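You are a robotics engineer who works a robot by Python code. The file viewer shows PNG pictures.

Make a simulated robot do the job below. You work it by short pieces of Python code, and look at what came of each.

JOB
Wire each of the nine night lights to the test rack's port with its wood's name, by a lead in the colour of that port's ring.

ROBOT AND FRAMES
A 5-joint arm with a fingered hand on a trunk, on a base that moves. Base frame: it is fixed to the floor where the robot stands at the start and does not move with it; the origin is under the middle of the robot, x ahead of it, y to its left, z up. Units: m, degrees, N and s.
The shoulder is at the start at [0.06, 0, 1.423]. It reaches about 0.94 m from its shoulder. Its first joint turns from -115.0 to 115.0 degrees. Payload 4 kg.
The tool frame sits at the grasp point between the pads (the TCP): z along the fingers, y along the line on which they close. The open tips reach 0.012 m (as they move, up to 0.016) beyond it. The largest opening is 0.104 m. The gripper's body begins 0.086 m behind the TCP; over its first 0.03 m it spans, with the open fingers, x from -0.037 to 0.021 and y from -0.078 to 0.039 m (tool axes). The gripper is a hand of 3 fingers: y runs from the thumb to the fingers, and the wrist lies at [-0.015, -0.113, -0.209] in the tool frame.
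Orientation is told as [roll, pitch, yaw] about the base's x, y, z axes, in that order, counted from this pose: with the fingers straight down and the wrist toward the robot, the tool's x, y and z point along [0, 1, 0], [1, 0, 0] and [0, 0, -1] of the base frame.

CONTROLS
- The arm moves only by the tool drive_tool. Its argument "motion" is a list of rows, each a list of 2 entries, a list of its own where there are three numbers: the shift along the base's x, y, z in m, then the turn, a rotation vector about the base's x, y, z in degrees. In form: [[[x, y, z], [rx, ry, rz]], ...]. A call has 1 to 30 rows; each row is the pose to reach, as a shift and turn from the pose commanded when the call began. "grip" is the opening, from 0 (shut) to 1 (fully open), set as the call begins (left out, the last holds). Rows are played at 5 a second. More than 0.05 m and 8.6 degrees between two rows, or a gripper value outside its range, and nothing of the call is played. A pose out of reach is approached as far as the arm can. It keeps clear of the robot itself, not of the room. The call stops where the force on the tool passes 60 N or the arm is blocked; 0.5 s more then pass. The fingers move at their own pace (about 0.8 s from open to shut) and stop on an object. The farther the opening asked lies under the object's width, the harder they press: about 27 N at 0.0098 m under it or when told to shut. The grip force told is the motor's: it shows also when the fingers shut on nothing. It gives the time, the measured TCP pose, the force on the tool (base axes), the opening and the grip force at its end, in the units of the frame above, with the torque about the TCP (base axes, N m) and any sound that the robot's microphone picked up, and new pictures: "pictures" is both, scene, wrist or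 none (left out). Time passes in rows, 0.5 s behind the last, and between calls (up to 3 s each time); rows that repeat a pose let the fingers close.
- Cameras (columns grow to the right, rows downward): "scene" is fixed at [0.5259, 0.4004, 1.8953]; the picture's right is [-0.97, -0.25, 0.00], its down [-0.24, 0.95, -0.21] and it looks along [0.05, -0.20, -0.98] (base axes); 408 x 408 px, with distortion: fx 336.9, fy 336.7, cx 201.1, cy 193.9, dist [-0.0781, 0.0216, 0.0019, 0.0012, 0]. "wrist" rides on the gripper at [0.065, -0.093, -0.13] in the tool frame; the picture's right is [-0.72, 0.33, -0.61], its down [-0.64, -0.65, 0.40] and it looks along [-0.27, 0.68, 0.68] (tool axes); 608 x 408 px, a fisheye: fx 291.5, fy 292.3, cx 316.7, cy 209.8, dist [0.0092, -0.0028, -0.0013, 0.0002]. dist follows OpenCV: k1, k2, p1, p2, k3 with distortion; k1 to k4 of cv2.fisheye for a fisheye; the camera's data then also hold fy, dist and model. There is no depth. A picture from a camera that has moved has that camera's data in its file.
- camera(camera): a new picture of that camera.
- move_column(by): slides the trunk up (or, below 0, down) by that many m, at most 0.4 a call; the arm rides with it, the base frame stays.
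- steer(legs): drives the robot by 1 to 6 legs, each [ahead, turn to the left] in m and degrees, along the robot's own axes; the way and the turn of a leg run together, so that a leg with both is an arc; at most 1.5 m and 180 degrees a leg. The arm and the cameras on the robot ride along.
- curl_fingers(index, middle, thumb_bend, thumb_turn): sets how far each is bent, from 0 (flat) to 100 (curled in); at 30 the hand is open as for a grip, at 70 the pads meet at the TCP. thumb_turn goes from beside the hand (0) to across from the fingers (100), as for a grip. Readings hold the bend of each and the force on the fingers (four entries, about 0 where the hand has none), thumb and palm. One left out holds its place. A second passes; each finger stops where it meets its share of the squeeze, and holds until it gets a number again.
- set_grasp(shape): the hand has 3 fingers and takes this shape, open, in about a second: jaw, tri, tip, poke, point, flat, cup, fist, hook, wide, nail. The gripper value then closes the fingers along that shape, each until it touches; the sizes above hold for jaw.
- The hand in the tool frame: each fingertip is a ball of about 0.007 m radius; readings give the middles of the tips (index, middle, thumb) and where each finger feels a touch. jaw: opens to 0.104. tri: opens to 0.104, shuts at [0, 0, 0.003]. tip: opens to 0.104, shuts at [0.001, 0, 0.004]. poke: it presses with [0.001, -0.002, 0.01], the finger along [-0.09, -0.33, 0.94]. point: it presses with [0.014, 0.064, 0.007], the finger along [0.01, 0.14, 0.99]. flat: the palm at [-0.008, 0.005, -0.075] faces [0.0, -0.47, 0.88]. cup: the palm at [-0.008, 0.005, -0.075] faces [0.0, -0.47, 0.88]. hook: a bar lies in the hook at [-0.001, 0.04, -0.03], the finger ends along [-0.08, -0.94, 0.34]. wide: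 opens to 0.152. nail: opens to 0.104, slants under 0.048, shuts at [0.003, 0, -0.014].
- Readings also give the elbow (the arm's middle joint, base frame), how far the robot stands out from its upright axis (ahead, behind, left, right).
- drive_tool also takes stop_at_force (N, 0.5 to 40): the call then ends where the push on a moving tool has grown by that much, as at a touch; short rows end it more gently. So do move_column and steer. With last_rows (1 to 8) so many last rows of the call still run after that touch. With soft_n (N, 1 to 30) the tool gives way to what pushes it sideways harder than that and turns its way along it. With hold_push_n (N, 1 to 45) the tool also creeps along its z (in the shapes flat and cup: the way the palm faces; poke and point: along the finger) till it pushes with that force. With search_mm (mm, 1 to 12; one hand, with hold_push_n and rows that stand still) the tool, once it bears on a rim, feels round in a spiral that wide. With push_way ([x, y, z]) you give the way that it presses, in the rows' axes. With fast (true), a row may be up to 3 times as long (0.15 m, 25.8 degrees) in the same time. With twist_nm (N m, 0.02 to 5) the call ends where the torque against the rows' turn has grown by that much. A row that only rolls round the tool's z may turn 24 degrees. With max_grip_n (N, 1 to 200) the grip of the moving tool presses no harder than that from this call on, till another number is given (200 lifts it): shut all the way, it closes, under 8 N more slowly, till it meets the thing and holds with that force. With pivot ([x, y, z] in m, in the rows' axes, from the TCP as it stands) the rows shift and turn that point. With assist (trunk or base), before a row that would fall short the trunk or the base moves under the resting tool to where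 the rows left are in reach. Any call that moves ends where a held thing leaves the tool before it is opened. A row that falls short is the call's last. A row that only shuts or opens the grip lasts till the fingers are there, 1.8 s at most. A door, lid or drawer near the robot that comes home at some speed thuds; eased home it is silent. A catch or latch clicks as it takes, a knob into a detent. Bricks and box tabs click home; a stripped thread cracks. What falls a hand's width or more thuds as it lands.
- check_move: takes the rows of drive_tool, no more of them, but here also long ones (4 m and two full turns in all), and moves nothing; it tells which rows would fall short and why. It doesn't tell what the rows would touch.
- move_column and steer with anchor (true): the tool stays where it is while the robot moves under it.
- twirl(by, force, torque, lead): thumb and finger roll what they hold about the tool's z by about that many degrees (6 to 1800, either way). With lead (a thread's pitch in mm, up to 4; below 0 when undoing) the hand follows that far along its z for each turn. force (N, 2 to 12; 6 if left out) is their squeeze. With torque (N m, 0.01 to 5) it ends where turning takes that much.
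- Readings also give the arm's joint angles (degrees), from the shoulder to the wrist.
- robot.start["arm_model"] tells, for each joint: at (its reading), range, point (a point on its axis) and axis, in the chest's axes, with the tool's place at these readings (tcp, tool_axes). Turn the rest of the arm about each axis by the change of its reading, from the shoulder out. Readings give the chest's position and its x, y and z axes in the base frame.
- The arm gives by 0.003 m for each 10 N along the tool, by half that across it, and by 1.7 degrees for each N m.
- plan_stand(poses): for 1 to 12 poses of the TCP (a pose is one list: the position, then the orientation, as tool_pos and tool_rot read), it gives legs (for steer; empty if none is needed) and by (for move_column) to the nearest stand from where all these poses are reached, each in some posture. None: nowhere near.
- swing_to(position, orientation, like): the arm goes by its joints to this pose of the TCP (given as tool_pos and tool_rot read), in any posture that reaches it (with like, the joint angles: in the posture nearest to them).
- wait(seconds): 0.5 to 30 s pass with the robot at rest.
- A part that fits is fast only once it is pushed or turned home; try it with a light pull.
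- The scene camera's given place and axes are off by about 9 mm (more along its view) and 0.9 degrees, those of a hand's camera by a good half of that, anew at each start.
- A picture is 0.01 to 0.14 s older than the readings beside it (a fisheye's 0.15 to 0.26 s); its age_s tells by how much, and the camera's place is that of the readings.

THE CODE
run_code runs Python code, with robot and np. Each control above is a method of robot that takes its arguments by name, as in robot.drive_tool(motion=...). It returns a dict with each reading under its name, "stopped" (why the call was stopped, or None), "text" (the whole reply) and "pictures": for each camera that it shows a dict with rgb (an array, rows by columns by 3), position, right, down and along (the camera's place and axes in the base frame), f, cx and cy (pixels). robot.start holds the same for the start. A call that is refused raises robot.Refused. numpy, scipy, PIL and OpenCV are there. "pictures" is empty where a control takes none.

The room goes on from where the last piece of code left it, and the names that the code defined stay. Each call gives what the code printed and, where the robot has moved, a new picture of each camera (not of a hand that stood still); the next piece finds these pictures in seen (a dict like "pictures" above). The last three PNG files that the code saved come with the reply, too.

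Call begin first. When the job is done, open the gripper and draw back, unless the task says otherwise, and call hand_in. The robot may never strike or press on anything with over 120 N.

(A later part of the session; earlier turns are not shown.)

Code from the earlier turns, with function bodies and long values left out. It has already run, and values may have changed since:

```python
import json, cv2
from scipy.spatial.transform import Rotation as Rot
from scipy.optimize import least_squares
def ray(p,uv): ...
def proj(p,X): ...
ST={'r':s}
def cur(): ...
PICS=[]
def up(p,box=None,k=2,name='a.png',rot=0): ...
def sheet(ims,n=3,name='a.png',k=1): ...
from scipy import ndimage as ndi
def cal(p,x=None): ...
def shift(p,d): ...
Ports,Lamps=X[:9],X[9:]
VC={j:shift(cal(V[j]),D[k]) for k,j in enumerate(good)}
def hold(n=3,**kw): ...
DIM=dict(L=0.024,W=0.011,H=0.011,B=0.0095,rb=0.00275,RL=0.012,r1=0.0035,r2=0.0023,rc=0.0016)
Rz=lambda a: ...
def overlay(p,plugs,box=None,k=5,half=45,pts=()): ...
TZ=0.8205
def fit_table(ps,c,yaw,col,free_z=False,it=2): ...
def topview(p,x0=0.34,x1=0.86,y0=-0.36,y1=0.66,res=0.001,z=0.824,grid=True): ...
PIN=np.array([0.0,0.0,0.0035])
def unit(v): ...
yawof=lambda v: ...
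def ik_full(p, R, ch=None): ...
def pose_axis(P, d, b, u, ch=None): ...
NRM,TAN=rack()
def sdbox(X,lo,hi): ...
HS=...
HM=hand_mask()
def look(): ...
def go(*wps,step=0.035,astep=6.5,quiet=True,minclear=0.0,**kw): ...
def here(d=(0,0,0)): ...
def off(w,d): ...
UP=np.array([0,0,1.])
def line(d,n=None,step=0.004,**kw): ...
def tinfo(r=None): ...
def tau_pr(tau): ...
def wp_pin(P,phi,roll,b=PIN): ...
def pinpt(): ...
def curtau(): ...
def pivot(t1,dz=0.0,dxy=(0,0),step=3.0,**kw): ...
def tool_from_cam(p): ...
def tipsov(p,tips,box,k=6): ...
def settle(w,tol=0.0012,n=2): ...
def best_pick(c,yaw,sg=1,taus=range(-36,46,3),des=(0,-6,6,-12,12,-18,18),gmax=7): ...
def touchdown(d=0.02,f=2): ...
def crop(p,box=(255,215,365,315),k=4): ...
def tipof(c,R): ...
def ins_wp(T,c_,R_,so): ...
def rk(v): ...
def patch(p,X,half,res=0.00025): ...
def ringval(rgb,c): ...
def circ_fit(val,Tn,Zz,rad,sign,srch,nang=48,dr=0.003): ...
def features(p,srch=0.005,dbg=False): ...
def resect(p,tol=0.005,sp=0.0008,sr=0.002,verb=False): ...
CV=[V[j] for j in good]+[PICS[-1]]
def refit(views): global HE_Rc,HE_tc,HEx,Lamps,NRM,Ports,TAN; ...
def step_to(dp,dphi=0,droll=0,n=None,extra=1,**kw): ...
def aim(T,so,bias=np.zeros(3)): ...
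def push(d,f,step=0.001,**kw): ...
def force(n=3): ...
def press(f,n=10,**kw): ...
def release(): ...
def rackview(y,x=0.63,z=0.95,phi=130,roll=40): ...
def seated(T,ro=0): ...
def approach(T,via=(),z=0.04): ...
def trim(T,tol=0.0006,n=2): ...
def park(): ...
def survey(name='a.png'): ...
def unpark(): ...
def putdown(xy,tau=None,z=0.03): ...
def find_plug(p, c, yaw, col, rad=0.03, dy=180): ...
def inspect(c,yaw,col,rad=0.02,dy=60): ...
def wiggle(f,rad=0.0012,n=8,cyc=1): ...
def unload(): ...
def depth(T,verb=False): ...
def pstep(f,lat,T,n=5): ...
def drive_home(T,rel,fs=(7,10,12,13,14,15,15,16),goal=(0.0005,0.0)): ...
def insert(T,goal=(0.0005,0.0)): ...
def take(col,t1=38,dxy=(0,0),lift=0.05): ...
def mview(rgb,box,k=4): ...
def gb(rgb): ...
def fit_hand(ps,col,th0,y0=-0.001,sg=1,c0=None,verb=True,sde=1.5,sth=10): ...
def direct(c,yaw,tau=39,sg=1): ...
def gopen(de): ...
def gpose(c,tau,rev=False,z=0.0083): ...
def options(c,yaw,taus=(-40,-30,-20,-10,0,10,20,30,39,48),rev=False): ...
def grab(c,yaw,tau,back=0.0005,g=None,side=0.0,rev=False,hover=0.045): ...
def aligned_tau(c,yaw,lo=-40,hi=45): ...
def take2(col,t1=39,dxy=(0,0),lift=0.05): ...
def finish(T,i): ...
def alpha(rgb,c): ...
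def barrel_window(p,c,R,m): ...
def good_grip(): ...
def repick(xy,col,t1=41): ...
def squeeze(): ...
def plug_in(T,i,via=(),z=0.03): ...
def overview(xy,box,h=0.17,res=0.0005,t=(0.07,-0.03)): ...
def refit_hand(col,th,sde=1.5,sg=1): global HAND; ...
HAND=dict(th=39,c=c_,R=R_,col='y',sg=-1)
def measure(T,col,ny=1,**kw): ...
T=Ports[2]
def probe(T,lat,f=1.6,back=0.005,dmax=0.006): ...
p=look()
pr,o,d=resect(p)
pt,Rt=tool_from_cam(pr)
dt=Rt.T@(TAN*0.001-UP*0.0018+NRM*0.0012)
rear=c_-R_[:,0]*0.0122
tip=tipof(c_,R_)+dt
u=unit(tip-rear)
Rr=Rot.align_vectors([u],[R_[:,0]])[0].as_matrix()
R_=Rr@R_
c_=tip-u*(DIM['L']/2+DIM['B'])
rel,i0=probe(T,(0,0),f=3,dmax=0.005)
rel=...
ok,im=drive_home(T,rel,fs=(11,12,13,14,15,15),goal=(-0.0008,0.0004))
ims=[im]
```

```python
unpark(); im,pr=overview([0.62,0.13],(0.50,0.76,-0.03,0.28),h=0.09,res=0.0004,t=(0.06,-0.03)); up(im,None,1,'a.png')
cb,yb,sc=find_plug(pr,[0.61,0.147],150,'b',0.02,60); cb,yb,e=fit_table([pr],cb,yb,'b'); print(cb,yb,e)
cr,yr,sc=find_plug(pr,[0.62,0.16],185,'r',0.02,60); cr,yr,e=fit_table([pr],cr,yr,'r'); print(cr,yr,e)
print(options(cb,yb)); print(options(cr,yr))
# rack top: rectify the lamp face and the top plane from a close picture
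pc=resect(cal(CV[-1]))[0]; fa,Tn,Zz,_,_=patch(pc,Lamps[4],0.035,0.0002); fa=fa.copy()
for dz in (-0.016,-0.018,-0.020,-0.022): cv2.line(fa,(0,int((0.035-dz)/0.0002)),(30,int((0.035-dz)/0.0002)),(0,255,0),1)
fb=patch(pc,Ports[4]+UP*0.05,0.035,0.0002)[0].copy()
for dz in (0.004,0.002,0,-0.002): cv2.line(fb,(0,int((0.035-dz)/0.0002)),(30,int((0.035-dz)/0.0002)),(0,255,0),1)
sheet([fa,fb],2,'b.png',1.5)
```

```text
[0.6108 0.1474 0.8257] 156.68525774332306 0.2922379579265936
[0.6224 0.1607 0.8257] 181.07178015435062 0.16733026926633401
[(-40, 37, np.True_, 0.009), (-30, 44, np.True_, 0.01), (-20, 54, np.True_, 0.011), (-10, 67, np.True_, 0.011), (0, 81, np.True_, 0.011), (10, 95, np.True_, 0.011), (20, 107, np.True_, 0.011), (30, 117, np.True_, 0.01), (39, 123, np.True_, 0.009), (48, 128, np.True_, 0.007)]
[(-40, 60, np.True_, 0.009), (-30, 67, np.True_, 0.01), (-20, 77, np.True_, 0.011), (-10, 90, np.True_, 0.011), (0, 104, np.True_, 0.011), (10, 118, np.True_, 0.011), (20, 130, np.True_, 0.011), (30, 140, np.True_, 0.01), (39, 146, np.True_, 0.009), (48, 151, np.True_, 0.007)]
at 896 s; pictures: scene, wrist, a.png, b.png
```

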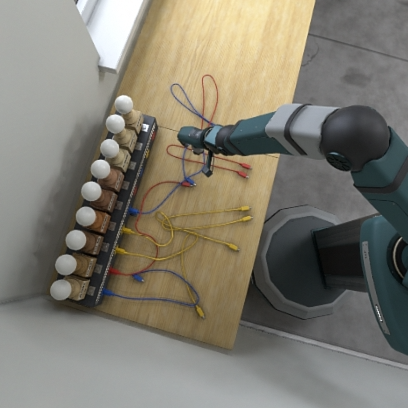

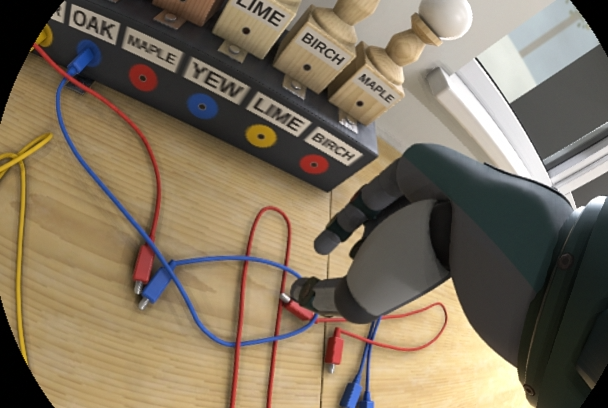

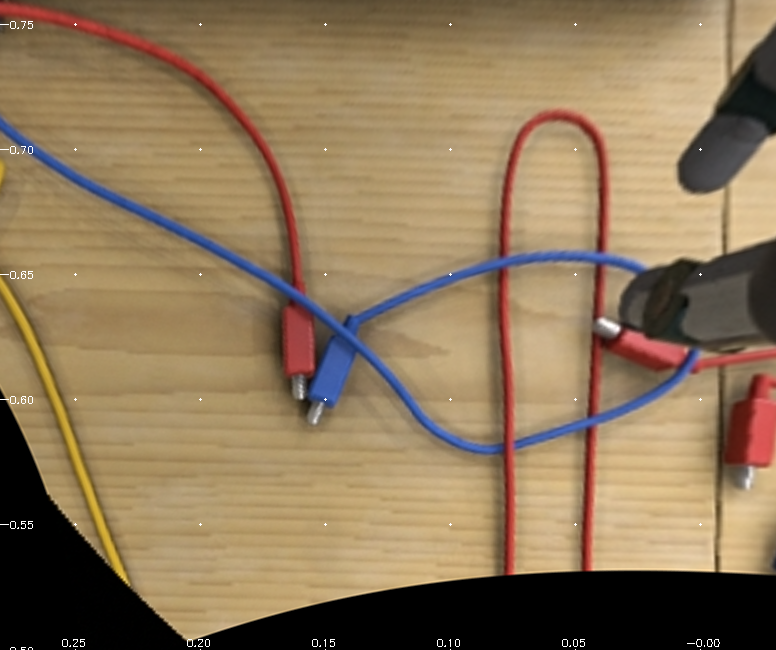

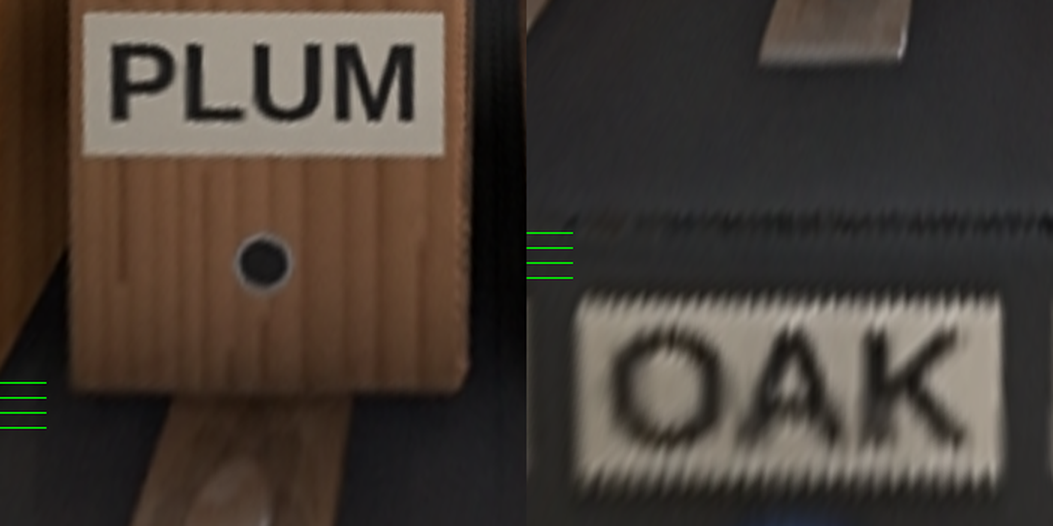

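```python
def sweep(*pts,tau=0,g=0.03,f=1.5):
    pts=[np.r_[q_[:2],0.] for q_ in pts]; w,q,h,ok,R=gpose(pts[0],tau); assert ok
    if cur()[0][2]<0.875: go(here(UP*(0.88-cur()[0][2])))
    go(off(w,UP*0.055),off(w,UP*0.012),grip=g,max_grip_n=200); settle(off(w,UP*0.012)); touchdown(0.018); print('sweep h',round((pinpt()[2]-TZ)*1e3,1))
    hold(2,hold_push_n=f,push_way=[0,0,-1])
    for b in pts[1:]:
        d=b-pinpt(); d[2]=0; n=int(np.ceil(np.linalg.norm(d)/0.1))
        for i in range(n): r=line(d/n,step=0.004,hold_push_n=f,push_way=[0,0,-1])
    print('F',r['ft_force'],r['stopped']); line(UP*0.03,step=0.006)
sweep((0.705,0.197),(0.705,0.11))
hold(2,grip=0.2); im,pr=overview([0.65,0.14],(0.55,0.78,0.02,0.30),h=0.09,res=0.0004,t=(0.06,-0.03)); up(im,None,1,'a.png')
```

```text
sweep h 8.1
F [-0.6, 0.4, 2.2] None
at 912 s; pictures: scene, wrist, a.png
```

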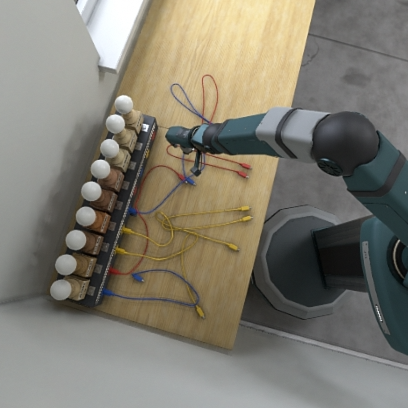

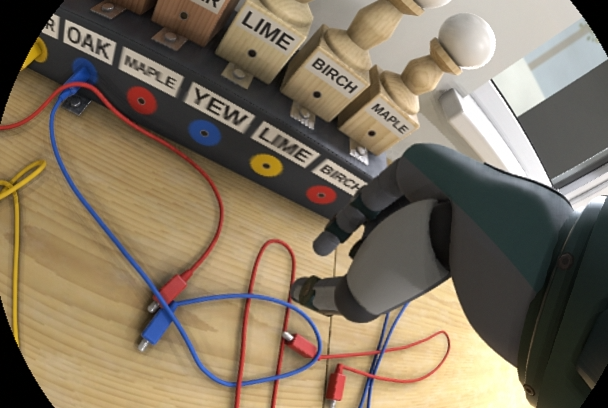

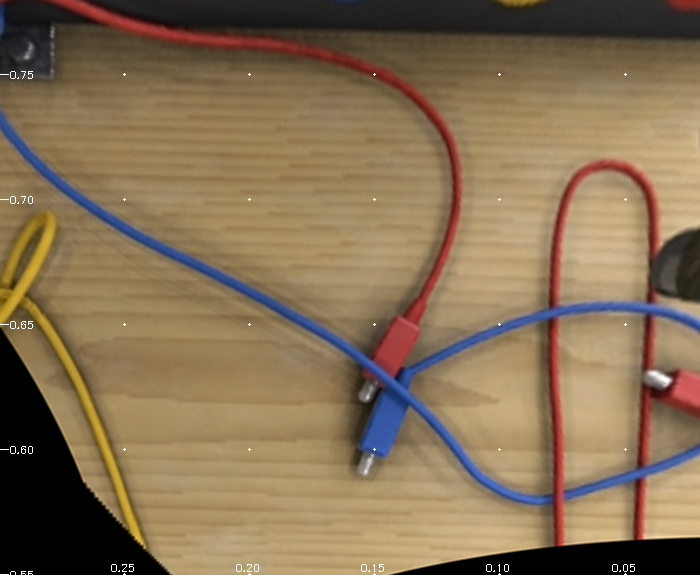

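```python
sweep((0.69,0.195),(0.555,0.175))
hold(2,grip=0.2); im,pr=overview([0.62,0.13],(0.50,0.76,0.0,0.28),h=0.09,res=0.0004,t=(0.06,-0.03)); up(im,None,1,'a.png')
```

```text
sweep h 8.4
F [0.5, -1.1, 0.6] None
at 930 s; pictures: scene, wrist, a.png
```

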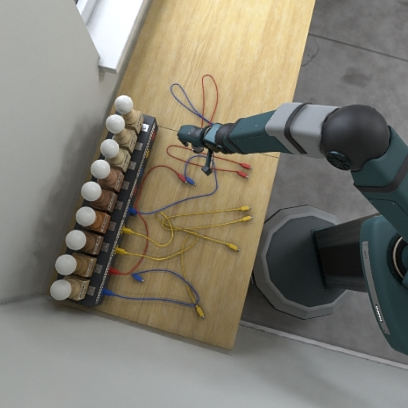

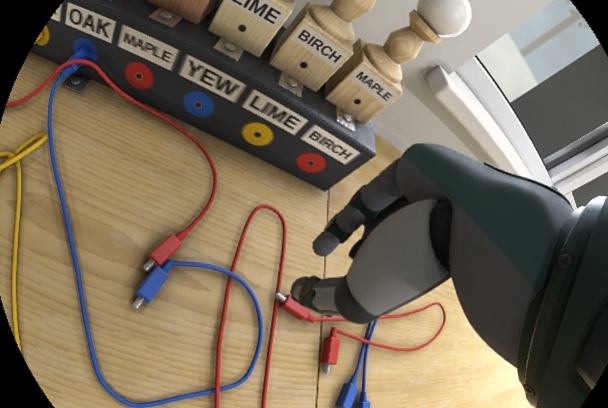

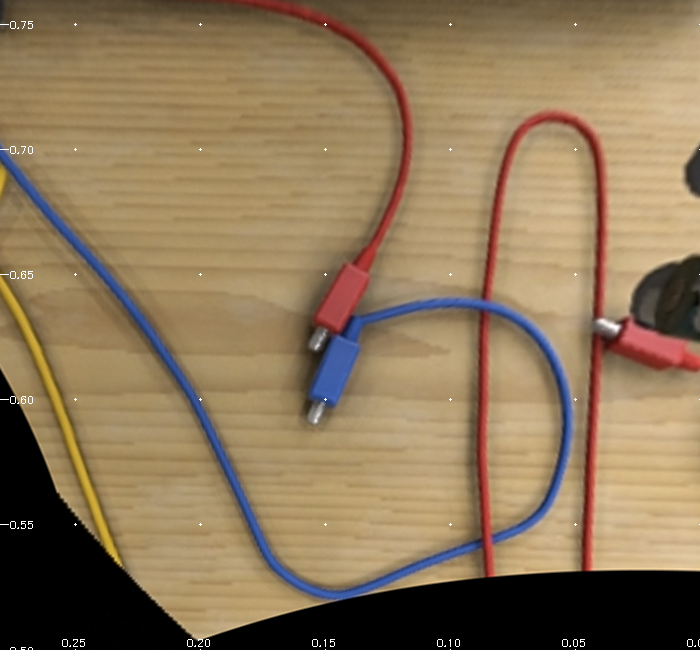

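```python
sweep((0.662,0.110),(0.585,0.106))
hold(2,grip=0.2); im,pr=overview([0.62,0.13],(0.52,0.72,0.02,0.24),h=0.09,res=0.0004,t=(0.06,-0.03)); up(im,None,1,'a.png')
cb,yb,sc=find_plug(pr,[0.60,0.14],130,'b',0.03,80); cb,yb,e=fit_table([pr],cb,yb,'b'); print(cb,yb,e)
cr,yr,sc=find_plug(pr,[0.642,0.142],150,'r',0.02,60); cr,yr,e=fit_table([pr],cr,yr,'r'); print(cr,yr,e)
print(options(cb,yb)[:4]); print(options(cr,yr)[:4])
```

```text
sweep h 8.0
F [0.3, 0.0, 2.9] stopped in row 3: the held thing left the tool; the commanded pose is now the measured one
[0.6108 0.1468 0.8257] 155.5103421288725 0.20644058118259276
[0.6393 0.1436 0.8257] 149.69963435573626 0.10275649345000881
[(-40, 36, np.True_, 0.009), (-30, 43, np.True_, 0.01), (-20, 53, np.True_, 0.011), (-10, 66, np.True_, 0.011)]
[(-40, 30, np.True_, 0.009), (-30, 37, np.True_, 0.01), (-20, 47, np.True_, 0.011), (-10, 60, np.True_, 0.011)]
at 941 s; pictures: scene, wrist, a.png
```

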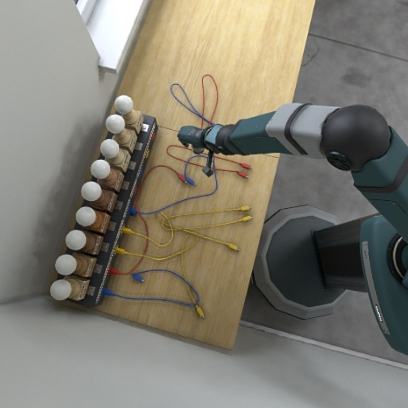

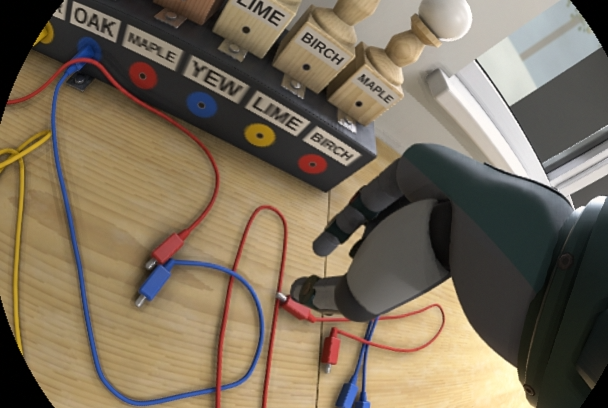

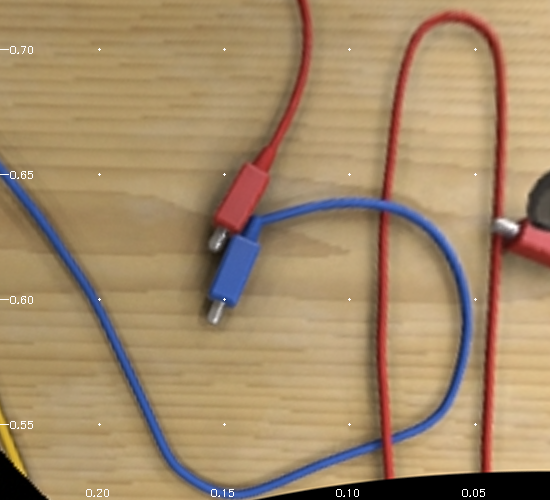

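```python
def sweep(*pts,tau=0,g=0.07,f=1.5):
    pts=[np.r_[q_[:2],0.] for q_ in pts]; w,q,h,ok,R=gpose(pts[0],tau); assert ok
    if cur()[0][2]<0.875: go(here(UP*(0.88-cur()[0][2])))
    go(off(w,UP*0.055),off(w,UP*0.012),grip=g,max_grip_n=200); settle(off(w,UP*0.012)); touchdown(0.018); print('sweep h',round((pinpt()[2]-TZ)*1e3,1))
    hold(2,hold_push_n=f,push_way=[0,0,-1])
    for b in pts[1:]:
        for k in range(5):
            d=b-pinpt(); d[2]=0; L=np.linalg.norm(d)
            if L<0.004: break
            r=line(d*min(1,0.1/L),step=0.004,hold_push_n=f,push_way=[0,0,-1])
            if r['stopped']: print(r['stopped'],r['ft_force'])
            if np.linalg.norm(r['ft_force'])>8: break
    line(UP*0.03,step=0.006)
sweep((0.664,0.110),(0.585,0.106))
hold(2,grip=0.2); im,pr=overview([0.62,0.13],(0.52,0.72,0.02,0.24),h=0.09,res=0.0004,t=(0.06,-0.03)); up(im,None,1,'a.png')
cb,yb,sc=find_plug(pr,[0.60,0.14],130,'b',0.03,80); cb,yb,e=fit_table([pr],cb,yb,'b'); print(cb,yb,e)
cr,yr,sc=find_plug(pr,[0.642,0.142],150,'r',0.02,60); cr,yr,e=fit_table([pr],cr,yr,'r'); print(cr,yr,e)
print(options(cb,yb)[:4]); print(options(cr,yr)[:4])
```

```text
sweep h 8.0
[0.5915 0.1715 0.8257] 96.67733232741242 0.14966711165327054
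[0.6391 0.1434 0.8257] 149.46015502967384 0.07455300357316488
[(-40, -25, np.True_, 0.009), (-30, -18, np.True_, 0.01), (-20, -8, np.True_, 0.011), (-10, 5, np.True_, 0.011)]
[(-40, 29, np.True_, 0.009), (-30, 37, np.True_, 0.01), (-20, 47, np.True_, 0.011), (-10, 59, np.True_, 0.011)]
at 954 s; pictures: scene, wrist, a.png
```

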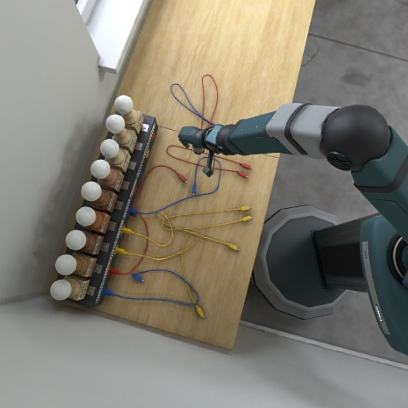

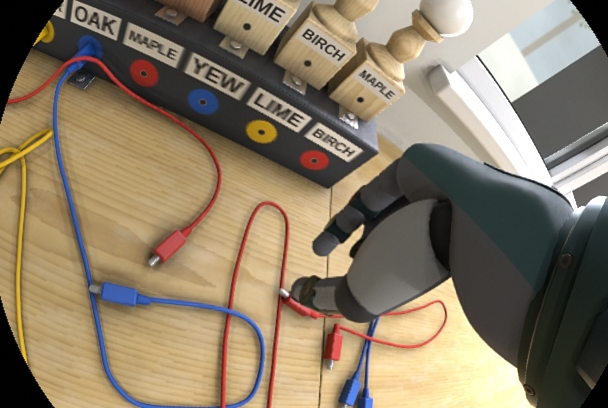

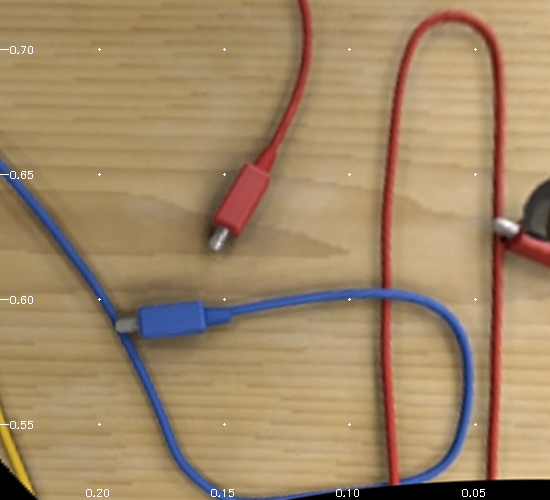

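```python
def good_grip(lo=27,hi=47):
    c_,R_=HAND['c'],HAND['R']; fw=(PIN-c_)@R_[:,0]*1e3; de=np.degrees(np.arcsin(R_[1,0])); upv=abs((PIN-c_)@R_[:,2]*1e3)
    return bool(ST['r']['grip_force']>20 and abs(de)<4.5 and -5.5<fw<0.8 and lo<HAND['th']<hi and upv<4.2)
def turn(c,yaw,col,t1,dxy=(0,0),t=None):
    # pinch lightly, pivot, let go, inspect
    t=aligned_tau(c,yaw) if t is None else t; h=grab(c,yaw,t,back=-0.001); assert h<0.0108
    line(UP*0.0005); hold(8,grip=0.0,max_grip_n=4); r=ST['r']; print('light',r['width'],r['finger forces'][0])
    pivot(t1,0.0004,dxy); P=pinpt(); yw=yawof(np.cross(cur()[1][:,1],-UP)); hold(4,grip=0.2); line(UP*0.025,step=0.008)
    return inspect(P,yw,col,0.025,80)
def secure(c,yaw,col,t1,dxy=(0,0),lift=0.05,back=0.0015,g=None,side=0.0):
    t=aligned_tau(c,yaw,hi=t1+3); h=grab(c,yaw,t,back=back,g=g,side=side); assert h<0.0108
    ims=[crop(look())]
    if abs(t)>27: line(UP*0.0005)
    hold(8,grip=0.0,max_grip_n=4); r=ST['r']; print('light',r['width'],r['grip_force'],r['finger forces'][0])
    if abs(curtau()-t1)>3: pivot(t1,0.0006,dxy); touchdown(0.005,1.5); line(UP*0.0004)
    tt=curtau(); hold(5,grip=0.0,max_grip_n=200)
    if ST['r']['grip_force']<20:
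        line(UP*0.002); hold(3,grip=0.04); hold(5,grip=0.0); print('reclosed')
    line(UP*lift,step=0.008); ims.append(refit_hand(col,tt)); print('gf',ST['r']['grip_force'],'good',good_grip()); return ims
c,yaw,p=turn(cr,yr,'r',35,(0.02,0.025)); i0=overlay(p,[(c,Rz(yaw))],half=50,k=4)
ims=secure(c,yaw,'r',36); sheet([i0]+ims,3)
```

```text
tau -40.0 askew 29 touch h 7.9 xy err [-2.4  0.5] True
light 0.0064 4.3
plug [0.6497 0.1751 0.8257] 92.3 d-psi 102 score 0.97 rms 0.06
tau -9.315270976582106 askew 0 touch h 9.0 xy err [-0.6  0.9] True
light 0.0048 3.2 5.4
in hand th,de,ro [29.1 -0.3  0.3] tip [19.8  0.9 17. ] pinch fwd/up [-2.2 -2.2] rms 0.09 barrel
gf 22.8 good True
at 993 s; pictures: scene, wrist, a.png
```

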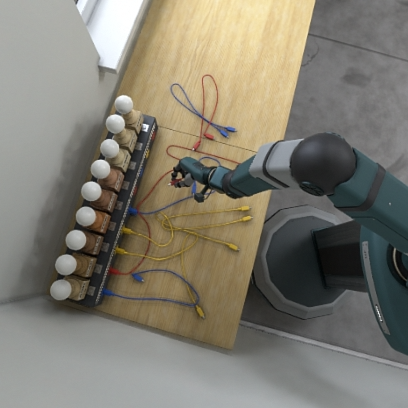

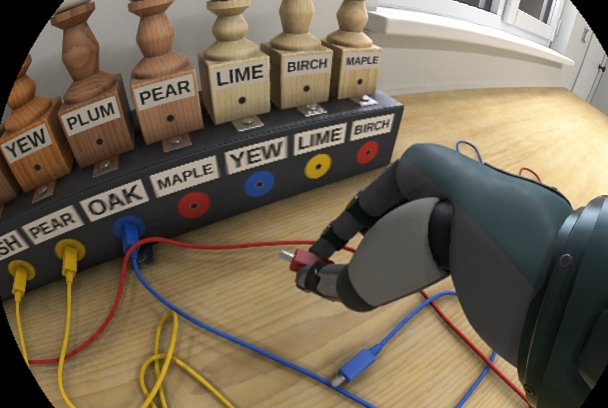

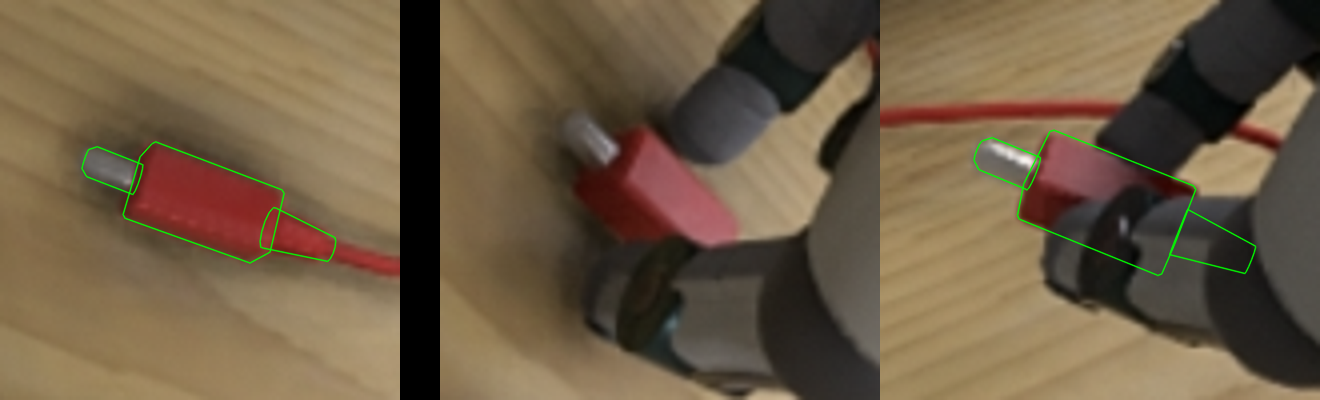

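```python
Q=lambda u,v,ox=0,oy=0:((u-ox-.5)/2,(v-oy-.5)/2)
b6=[(1175,55),(1235,18),(1308,38),(1392,60),(1500,32),(1611,72),(1721,123),(1849,123),(1943,180)]
BULB=[]
for i,uv in enumerate(b6):
    d=ray(VC[6],Q(*uv,1050)); X0=Lamps[i]+NRM*0.026; t=((X0-VC[6]['position'])@NRM)/(d@NRM); BULB.append(VC[6]['position']+d*t)
BULB=np.array(BULB); print((BULB-Lamps)@TAN,BULB[:,2], 45/2/291.5*np.linalg.norm(BULB[6]-VC[6]['position']))
BULB=np.c_[(Lamps+NRM*0.026)[:,:2],BULB[:,2]]
HS[0]=((0,0.0225,-0.008),.008); HS[1]=((0.002,0.031,-0.031),.0095); HS[13]=((0.072,-0.105,-0.143),.022)
HC=np.array([h_[0] for h_ in HS]); HR=np.array([h_[1] for h_ in HS])
def clear(p,R,det=False):
    X=p+HC@R.T; Y=np.c_[(X-Ports[4])@NRM,(X-Ports[4])@TAN,X[:,2]]
    ds={'table':X[:,2]-TZ-HR,'rack':sdbox(Y,np.array([0,-.302,0.8]),np.array([.1,.302,0.906]))-HR,'lamps':np.minimum(sdbox(Y,np.array([.0325,-.285,0.9]),np.array([.09,.285,0.97])),sdbox(Y,np.array([.039,-.28,0.9]),np.array([.09,.28,1.03])))-HR,
        'bulbs':np.linalg.norm(X[:,None]-BULB[None],axis=2).min(1)-0.026-HR,'wall':0.335-Y[:,1]-HR}
    if det: return {k:(round(float(v.min()),4),int(v.argmin())) for k,v in ds.items()}
    return min(v.min() for v in ds.values())
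def endclear(T):
    po=pose_axis(T+NRM*0.0095,NRM,tipof(HAND['c'],HAND['R']),HAND['R'][:,0]); print(ik_full(*po).round(),clear(*po,True))
for i in (4,0,1,2,3): endclear(Lamps[i])
```

```text
[-0.0012 -0.0011 -0.0016 -0.0002 -0.0006 -0.0007  0.0004 -0.0001  0.0008] [1.0326 1.0564 1.0423 1.0316 1.0548 1.0437 1.0312 1.0536 1.0437] 0.024916426889314836
[ 25.  69.  63.  25. 109.] {'table': (0.0905, 0), 'rack': (0.005, 0), 'lamps': (0.012, 0), 'bulbs': (0.0365, 13), 'wall': (0.3171, 12)}
[  5.  79.  44.  33. 131.] {'table': (0.0869, 0), 'rack': (0.0014, 0), 'lamps': (0.012, 0), 'bulbs': (0.0256, 13), 'wall': (0.0686, 5)}
[  9.  75.  53.  29. 126.] {'table': (0.0878, 0), 'rack': (0.0023, 0), 'lamps': (0.012, 0), 'bulbs': (0.0392, 13), 'wall': (0.1315, 5)}
[ 14.  72.  59.  27. 120.] {'table': (0.0887, 0), 'rack': (0.0032, 0), 'lamps': (0.012, 0), 'bulbs': (0.0473, 7), 'wall': (0.1945, 5)}
[ 20.  70.  62.  25. 115.] {'table': (0.0896, 0), 'rack': (0.0041, 0), 'lamps': (0.012, 0), 'bulbs': (0.0356, 13), 'wall': (0.2575, 5)}
at 993 s; pictures: none, as the robot has not moved
```

```python
T=Lamps[4]; w=here()
ims=approach(T,via=[(np.array([0.64,0.22,0.95]),140,70)],z=0.025); sheet(ims,2); o,_=features(HAND['p'],dbg=True)
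```

```text
F [-0.4 -0.   1.3]
th,de [27.6 -1.3] tip rel [-12.9  -0.4   4. ] dir [-0.2  2. ] feat 4 shift 1.2
th,de [27.4 -1.4] tip rel [-5.6  1.3 -0.3] dir [-0.3  0.1] feat 0 shift 0.0
12 None 0.15
13 None 0.17
14 None 0.17
15 None 0.15
at 1000 s; pictures: scene, wrist, a.png
```

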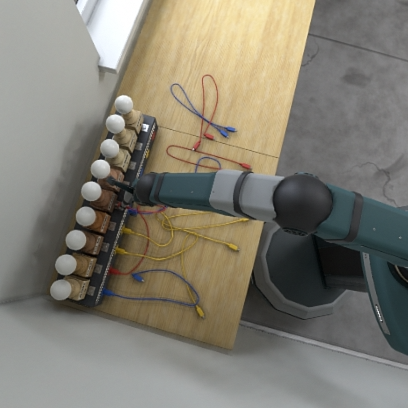

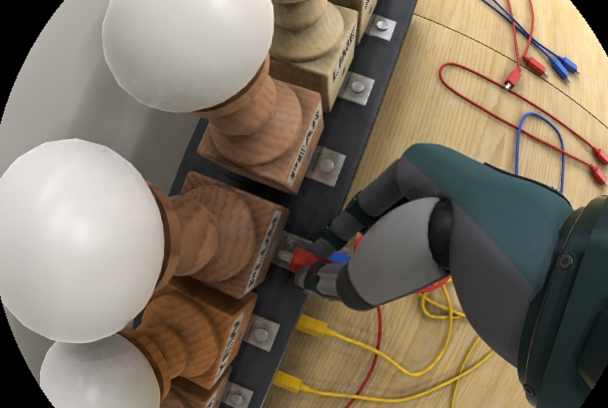

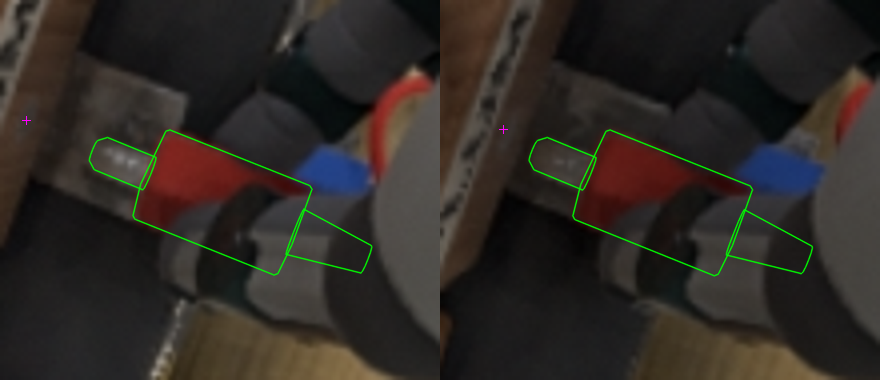

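```python
TABZ=0.9075
def toppatch(p,i,res=0.0002):
    ns=np.arange(0.002,-0.030,-res); ts=np.arange(0.018,-0.018-res/2,-res); Tn,Nn=np.meshgrid(ts,ns); X0=Lamps[i]*[1,1,0]+UP*TABZ
    uv=proj(p,X0+Tn[...,None]*TAN+Nn[...,None]*NRM).astype(np.float32)
    ok=(uv[...,0]>1)&(uv[...,0]<606)&(uv[...,1]>1)&(uv[...,1]<406); ui=np.clip(uv.astype(int),0,[607,407]); ok&=HM[ui[...,1],ui[...,0]]==0
    return cv2.remap(p['rgb'],uv[...,0],uv[...,1],cv2.INTER_CUBIC),ts,ns,ok.mean()
def tab_fit(p,i,W=None,F=None,srch=0.004):
    im,ts,ns,ok=toppatch(p,i)
    if ok<0.97: return None
    g=im.astype(float)@[0.4,0.4,0.2]; g=np.log(g+15)
    def edge(prof,xs,x0,sgn):
        d=ndi.gaussian_filter1d(prof,2.5,order=1)*sgn; d=np.where(abs(xs-x0)<srch,d,-9); k=d.argmax()
        if k<1 or k>len(d)-2 or d[k-1]<-8 or d[k+1]<-8: return None
        a,b,c_=d[k-1:k+2]; return xs[k]+(xs[1]-xs[0])*0.5*(a-c_)/(a-2*b+c_),b*6.3
    W=W or 0.010; F=F or -0.020
    rows=(ns<-0.009)&(ns>-0.017); pr=np.median(g[rows],0); l=edge(pr,ts,W,1); r=edge(pr,ts,-W,-1)
    f=edge(np.median(g[:,abs(ts)<0.007],1),ns,F,-1)
    if l is None or r is None or f is None: return None
    return (l[0]+r[0])/2,f[0],(l[0]-r[0])/2,min(l[1],r[1],f[1])
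close=[q_ for q_ in PICS if q_['cam']=='wrist' and q_['tool'][0][0]>0.70 and q_['tool'][0][2]<0.87 and q_['q'][4]>80]; print(len(close)); ims=[]; rec=[]
for q_ in close[::5]:
    pr,o,d=resect(cal(q_),0.006)
    if len(o)<5: continue
    for i in range(9):
        r=tab_fit(pr,i)
        if r: rec.append([i,*r,(pr['position']-Lamps[i])@TAN,(pr['position']-Lamps[i])@NRM]); ims.append(toppatch(pr,i)[0])
rec=np.array(rec); print((rec*[1,1e3,1e3,1e3,1,1e3,1e3]).round(2))
p=HAND['p']; cur_=[toppatch(p,i)[0] for i in range(2,8)]; print([tab_fit(p,i) for i in range(9)])
sheet(ims[:6]+cur_,6)
```

```text
47
[[   3.     -0.83  -22.56   11.82    0.5   -93.82  -82.33]
 [   4.     -0.33  -22.49   11.76    0.57  -29.74  -82.33]
 [   5.      0.37  -22.41   11.78    0.62   34.33  -82.33]
 [   0.     -0.82  -22.56   11.89    0.58  -72.59  -79.19]
 [   1.     -0.18  -22.37   11.75    0.55   -8.51  -79.19]
 [   0.     -1.41  -22.65   12.09    0.48 -130.87  -79.9 ]
 [   1.     -0.73  -22.65   11.83    0.52  -66.79  -79.9 ]
 [   2.     -0.11  -22.44   11.76    0.55   -2.72  -79.9 ]
 [   2.     -1.29  -23.51   11.87    0.32 -127.29 -117.12]
 [   3.     -0.78  -23.49   11.8     0.47  -63.21 -117.12]
 [   4.     -0.08  -23.15   11.59    0.48    0.86 -117.12]
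 [   5.      0.9   -23.4    11.9     0.59   64.94 -117.12]
 [   2.     -1.15  -22.31   12.02    0.6   -95.27  -63.59]
 [   3.     -0.41  -22.27   11.81    0.66  -31.19  -63.59]
 [   4.      0.2   -22.17   11.78    0.68   32.89  -63.59]
 [   1.     -1.49  -22.6    11.97    0.48 -124.37  -80.84]
 [   2.     -0.87  -22.66   11.89    0.53  -60.29  -80.84]
 [   3.      0.02  -22.43   11.71    0.6     3.79  -80.84]]
[None, None, None, (np.float64(-0.00024281153796031595), np.float64(-0.02264790873963291), np.float64(0.01196883744689694), np.float64(0.6005259563983736)), None, (np.float64(0.000923426360159749), np.float64(-0.02280501711623916), np.float64(0.011937567608341793), np.float64(0.5205680342113296)), (np.float64(0.0016038873096699607), np.float64(-0.022888803400899303), np.float64(0.011826783281002857), np.float64(0.6757981617474822)), None, None]
at 1000 s; pictures: a.png
```

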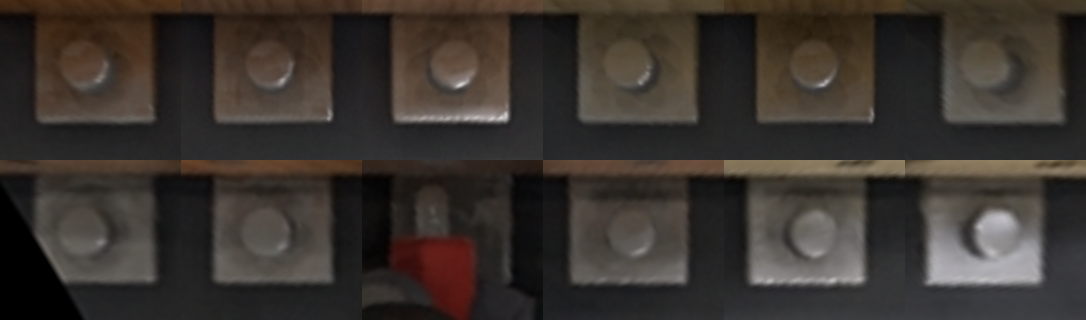

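```python
TABZ=0.9064; TABF=-0.0217
TABS=Lamps*[1,1,0]+UP*TABZ+NRM*TABF
_features=features
def features(p,srch=0.005,dbg=False):
    o=_features(p,srch)
    for i in range(9):
        v=TABS[i]-p['position']
        if -v[2]/np.linalg.norm(v)<0.6: continue
        r=tab_fit(p,i,0.0118,TABF,0.0035)
        if r and r[3]>0.25 and abs(r[2]-0.0118)<0.0004: o.append((18+i,proj(p,TABS[i]+TAN*r[0]+NRM*(r[1]-TABF))))
    return o
def resect(p,tol=0.005,sp=0.0008,sr=0.002,verb=False):
    d=np.zeros(6); o=[]; XX=np.r_[Ports,Lamps,TABS]
    for it in range(2):
        o=features(shift(p,d),tol)
        if len(o)<2: break
        X=XX[[i for i,_ in o]]; U=np.array([u for _,u in o]); sg=np.array([0.2 if i<18 else 0.3 for i,_ in o])[:,None]
        r=least_squares(lambda d:np.r_[((proj(shift(p,d),X)-U)/sg).ravel(),d[:3]/sp,d[3:]/sr],d,x_scale=0.001,loss='soft_l1',f_scale=2); d=r.x
    if verb and len(o)>=2: print('resect',[i for i,_ in o],'d mm',(d[:3]*1e3).round(1),'deg',np.degrees(d[3:]).round(2),'res',round(np.abs(r.fun[:-6]).max()*0.2,2))
    elif verb: print('resect: too few',len(o))
    return shift(p,d),o,d
def shift_tip(dw):
    pt,Rt=HAND['tool']; c_,R_=HAND['c'],HAND['R']; tip=tipof(c_,R_)+Rt.T@dw; base=c_-R_[:,0]*0.008
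    u=unit(tip-base); R_=Rot.align_vectors([u],[R_[:,0]])[0].as_matrix()@R_; HAND.update(c=tip-u*(DIM['L']/2+DIM['B']),R=R_)
def insert(T):
    sg=HAND.get('sg',1); trim(T); p=HAND['p']; v=rk(unit(T-p['position']))[1:]; v=v/np.linalg.norm(v); s_=np.array([-v[1],v[0]]); ims=[]
    rel,im=probe(T,(0,0.0003),f=2.5,dmax=0.004)
    if rel[0]<0.0015:
        for lat in [v*0.002,-v*0.002,s_*0.0018,-s_*0.0018,v*0.0038,-v*0.0038]:
            if abs(ST['r']['fingertips'][2][0])>0.0035 or ST['r']['grip_force']<10: break
            rel,im=probe(T,lat,f=2.2,dmax=0.004)
            if rel[0]>=0.0015: break
        if rel[0]<0.0015: print('NOT IN'); line(-NRM*0.006); return False,[im]
        e=rel[1:].copy(); line(-NRM*0.006); HAND['tool']=tool_from_cam(resect(look())[0]); shift_tip(-(TAN*e[0]+UP*e[1])); aim(T,0.005)
        rel,im=probe(T,(0,0),f=2.5,dmax=0.004)
        if rel[0]<0.0015: print('LOST'); line(-NRM*0.006); return False,[im]
    ims.append(im); ok,im=drive_home(T,rel,fs=(5,8,10,12,13,14,15,15,16),goal=(0.0006*sg,0.0002)); ims.append(im); unload()
    if ok: release()
    return ok,ims
def release():
    hold(4,grip=0.15); z=cur()[1][:,2]; line(-z*0.012,step=0.004); line(-z*0.02,step=0.006,grip=0.21); go(here(-NRM*0.03+UP*0.03))
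_=resect(look(),verb=True); i0=measure(T,'r',2); aim(T,0.005); i0=measure(T,'r')
ok,ims=insert(T); print(ok)
if ok: ims.append(finish(T,13))
sheet([i0]+ims,4)
```

```text
resect [14, 15, 21, 23, 24, 25] d mm [0.8 0.  0.6] deg [-0.13 -0.05  0.06] res 0.29
th,de [27.7 -1.2] tip rel [-4.7  1.   0.5] dir [-0.2 -0.1] feat 6 shift 1.0
th,de [27.3 -0.8] tip rel [-4.2 -0.7  0.3] dir [-0.8 -0.1] feat 6 shift 2.3
th,de [26.9 -0.9] tip rel [-4.8 -0.7  0.4] dir [-0.6  0.2] feat 5 shift 1.7
th,de [27.3 -0.7] tip rel [-4.8 -0.4  0.2] dir [-0.5 -0.2] feat 6 shift 2.0
probe [0.  0.3] -> [ 2.  -0.   0.4] stop tips 0.0009 0.0008
 p 5 rel [2.8 0.4 0.3] F [-3.9 -0.5 -0.8] tx 0.0009 0.0008  
 p 8 rel [ 4.7  0.5 -0.5] F [-5.7 -2.4 -0.4] tx 0.0009 0.0012  
 p 10 rel [ 5.5  0.5 -0.1] F [-7.9 -3.4 -1. ] tx 0.0009 0.0012  
 p 12 rel [ 6.4  0.8 -0.1] F [-10.5  -2.9  -0.9] tx 0.0009 0.0012  
 p 13 rel [7.  0.5 0.2] F [-12.2  -2.   -0.5] tx 0.0009 0.0012  
 p 14 rel [10.   0.7  0.6] F [-11.5  -3.5   1.3] tx 0.0009 0.0007  snap
 p 13 rel [10.9  0.2  1. ] F [-13.8  -3.9   0.4] tx 0.0009 -0.0003  
unloaded [1.7 0.4 1.4]
True
at 1038 s; pictures: scene, wrist, a.png
```

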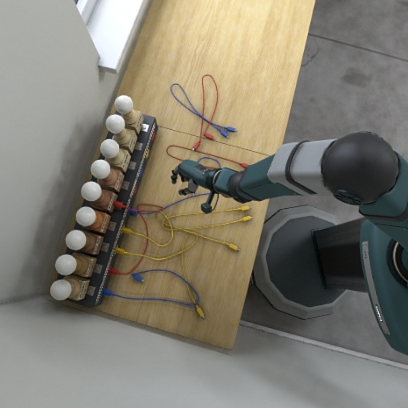

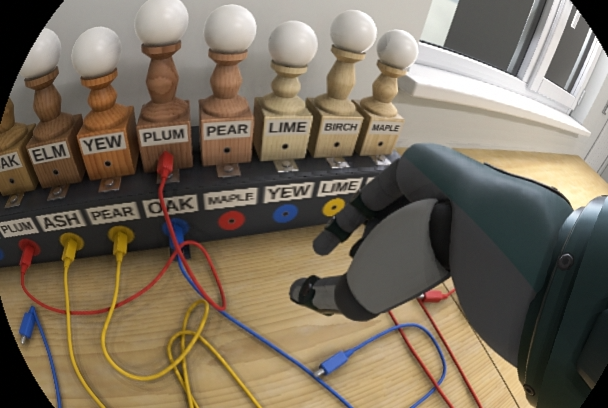

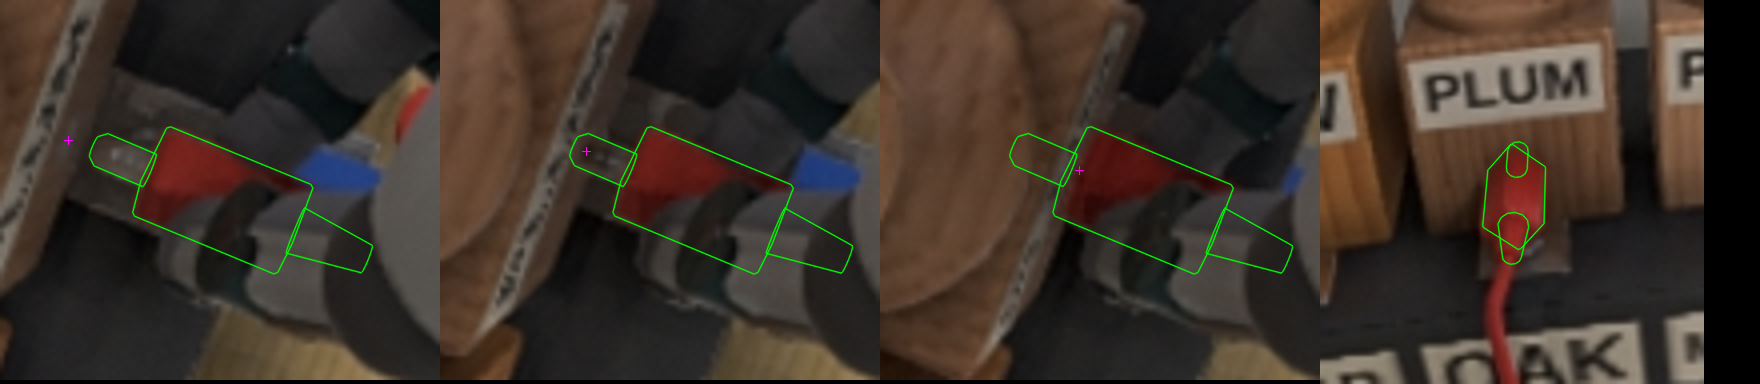

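```python
c,yaw,p=inspect([0.45,0.087],180,'r',0.015,50); up(topview(resect(p)[0],0.38,0.64,0.0,0.26,0.0005),None,1)
print(options(c,yaw,(20,30,39,48),rev=True)); print([gpose(c,t,True)[1].round() for t in (30,39,48)]); print(options(c,yaw+180,(39,48)))
```

```text
plug [0.4506 0.0824 0.8257] 166.2 d-psi 192 score 0.92 rms 0.12
[(20, -58, np.True_, 0.011), (30, -49, np.True_, 0.01), (39, -43, np.True_, 0.009), (48, -39, np.False_, 0.008)]
[array([  45.,   85.,   55.,   86., -136.]), array([  44.,   94.,   40.,   98., -127.]), array([  44.,  109.,   12.,  116., -118.])]
[(39, -33, np.True_, 0.009), (48, -28, np.True_, 0.008)]
at 1041 s; pictures: scene, wrist, a.png
```

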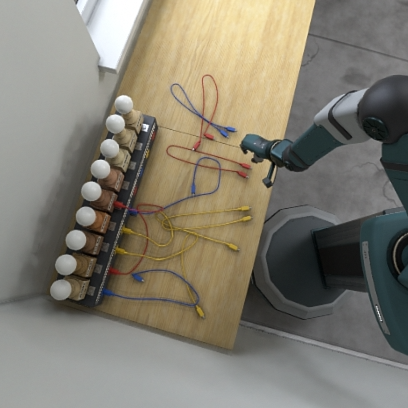

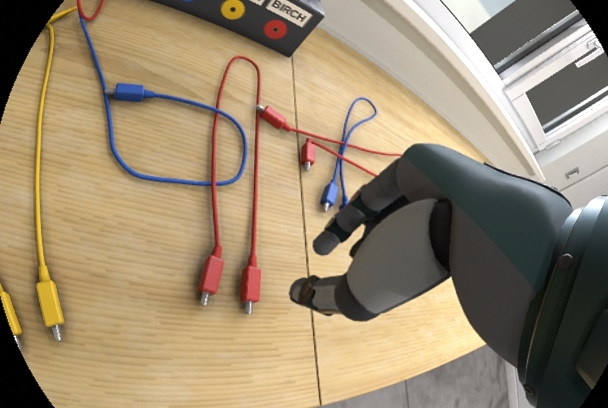

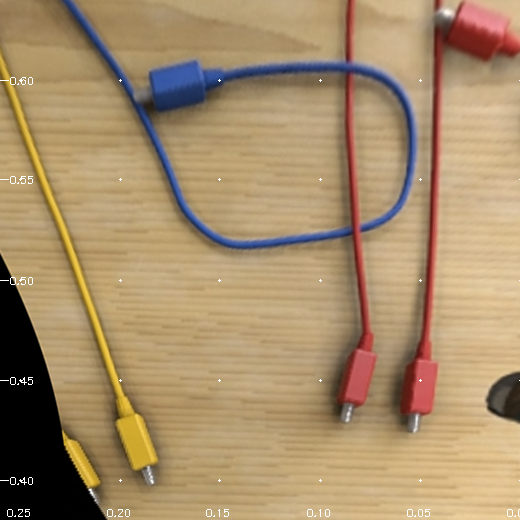

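```python
sweep((0.424,0.0715),(0.429,0.096),(0.445,0.116)); hold(2,grip=0.2)
c,yaw,p=inspect([0.46,0.10],115,'r',0.025,70); up(topview(resect(p)[0],0.40,0.62,0.02,0.24,0.0005),None,1); print(options(c,yaw))
```

```text
sweep h 8.7
plug [0.4734 0.1075 0.8257] 86.6 d-psi 108 score 0.92 rms 0.18
[(-40, -25, np.True_, 0.009), (-30, -17, np.True_, 0.01), (-20, -7, np.True_, 0.011), (-10, 6, np.True_, 0.012), (0, 20, np.True_, 0.012), (10, 34, np.True_, 0.012), (20, 47, np.True_, 0.011), (30, 56, np.True_, 0.01), (39, 63, np.True_, 0.009), (48, 68, np.True_, 0.008)]
at 1054 s; pictures: scene, wrist, a.png
```

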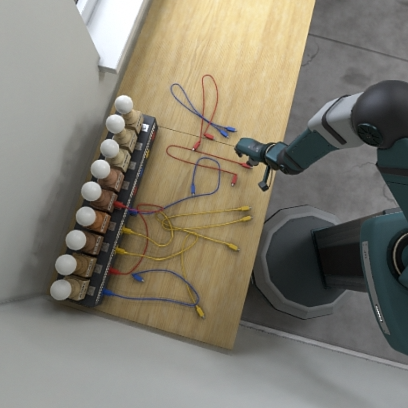

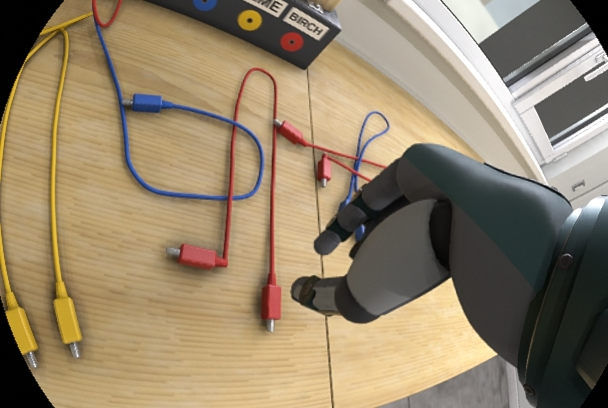

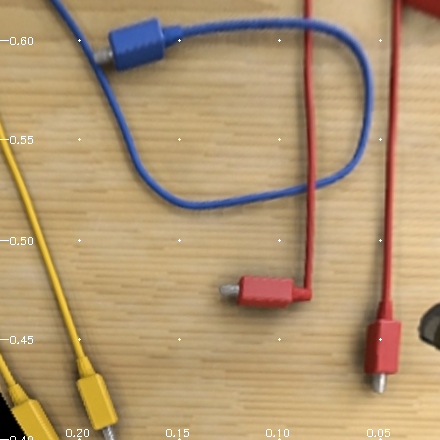

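```python
t=aligned_tau(c,yaw); h=grab(c,yaw,t); assert h<0.0108
hold(8,grip=0.0,max_grip_n=4); hold(3,grip=0.0,max_grip_n=12); line(UP*0.04,step=0.008); tinfo()
w=wp_pin(np.array([0.556,0.118,TZ+0.02]),*tau_pr(t)); go(off(w,UP*0.03),w,step=0.02); touchdown(0.02,2); hold(4,grip=0.2); line(UP*0.03,step=0.008)
im,pr=overview([0.57,0.13],(0.45,0.72,0.0,0.26),h=0.09,res=0.0005,t=(0.06,-0.03)); up(im,None,1,'a.png')
cb,yb,sc=find_plug(pr,[0.592,0.17],97,'b',0.02,60); cb,yb,e=fit_table([pr],cb,yb,'b'); print(cb,yb,e)
```

```text
tau -14.30581163892886 askew 0 touch h 9.1 xy err [ 0.5 -1.3] True
  w 0.0047 gf 5.6 ff [5.5, 0.1, 0.0, 0.1, 5.4, 0.0] tips [0.0014, 0.0109, 0.0055] [-0.0008, -0.0126, 0.0034] touch [[0.0013, 0.0059, 0.0039], None, [-0.0001, -0.0061, 0.0036]] F [0.5, -1.1, -0.3] pos [0.4729, 0.107, 0.8718]
[0.6217 0.1867 0.8257] 355.98560662385444 0.3041838328927712
at 1072 s; pictures: scene, wrist, a.png
```

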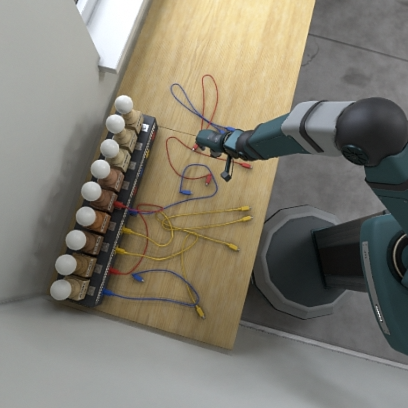

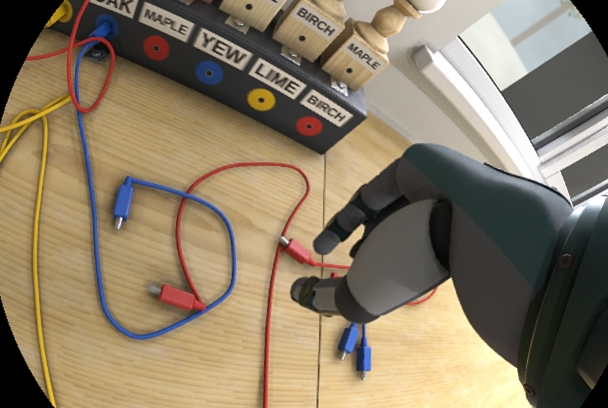

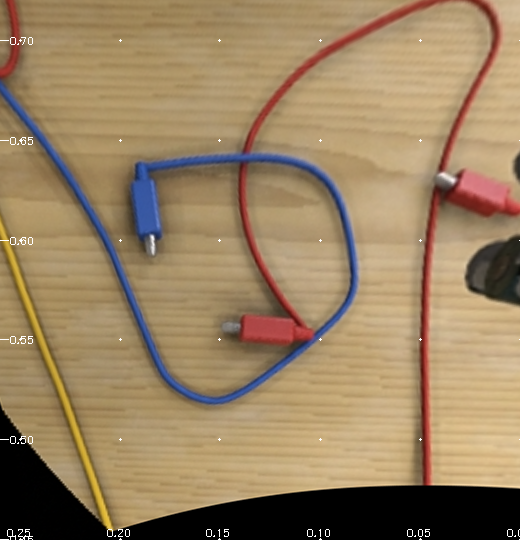

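```python
sweep((0.594,0.165),(0.596,0.20),(0.612,0.226)); hold(2,grip=0.2)
c,yaw,p=inspect([0.63,0.21],110,'b',0.025,70); up(topview(resect(p)[0],0.53,0.73,0.10,0.32,0.0005),None,1); print(options(c,yaw))
```

```text
sweep h 8.8
plug [0.6366 0.2283 0.8257] 138.3 d-psi 143 score 0.87 rms 0.25
[(-40, 10, np.True_, 0.009), (-30, 18, np.True_, 0.01), (-20, 28, np.True_, 0.011), (-10, 40, np.True_, 0.012), (0, 54, np.True_, 0.012), (10, 68, np.True_, 0.012), (20, 80, np.True_, 0.011), (30, 90, np.True_, 0.01), (39, 96, np.True_, 0.009), (48, 101, np.True_, 0.008)]
at 1091 s; pictures: scene, wrist, a.png
```

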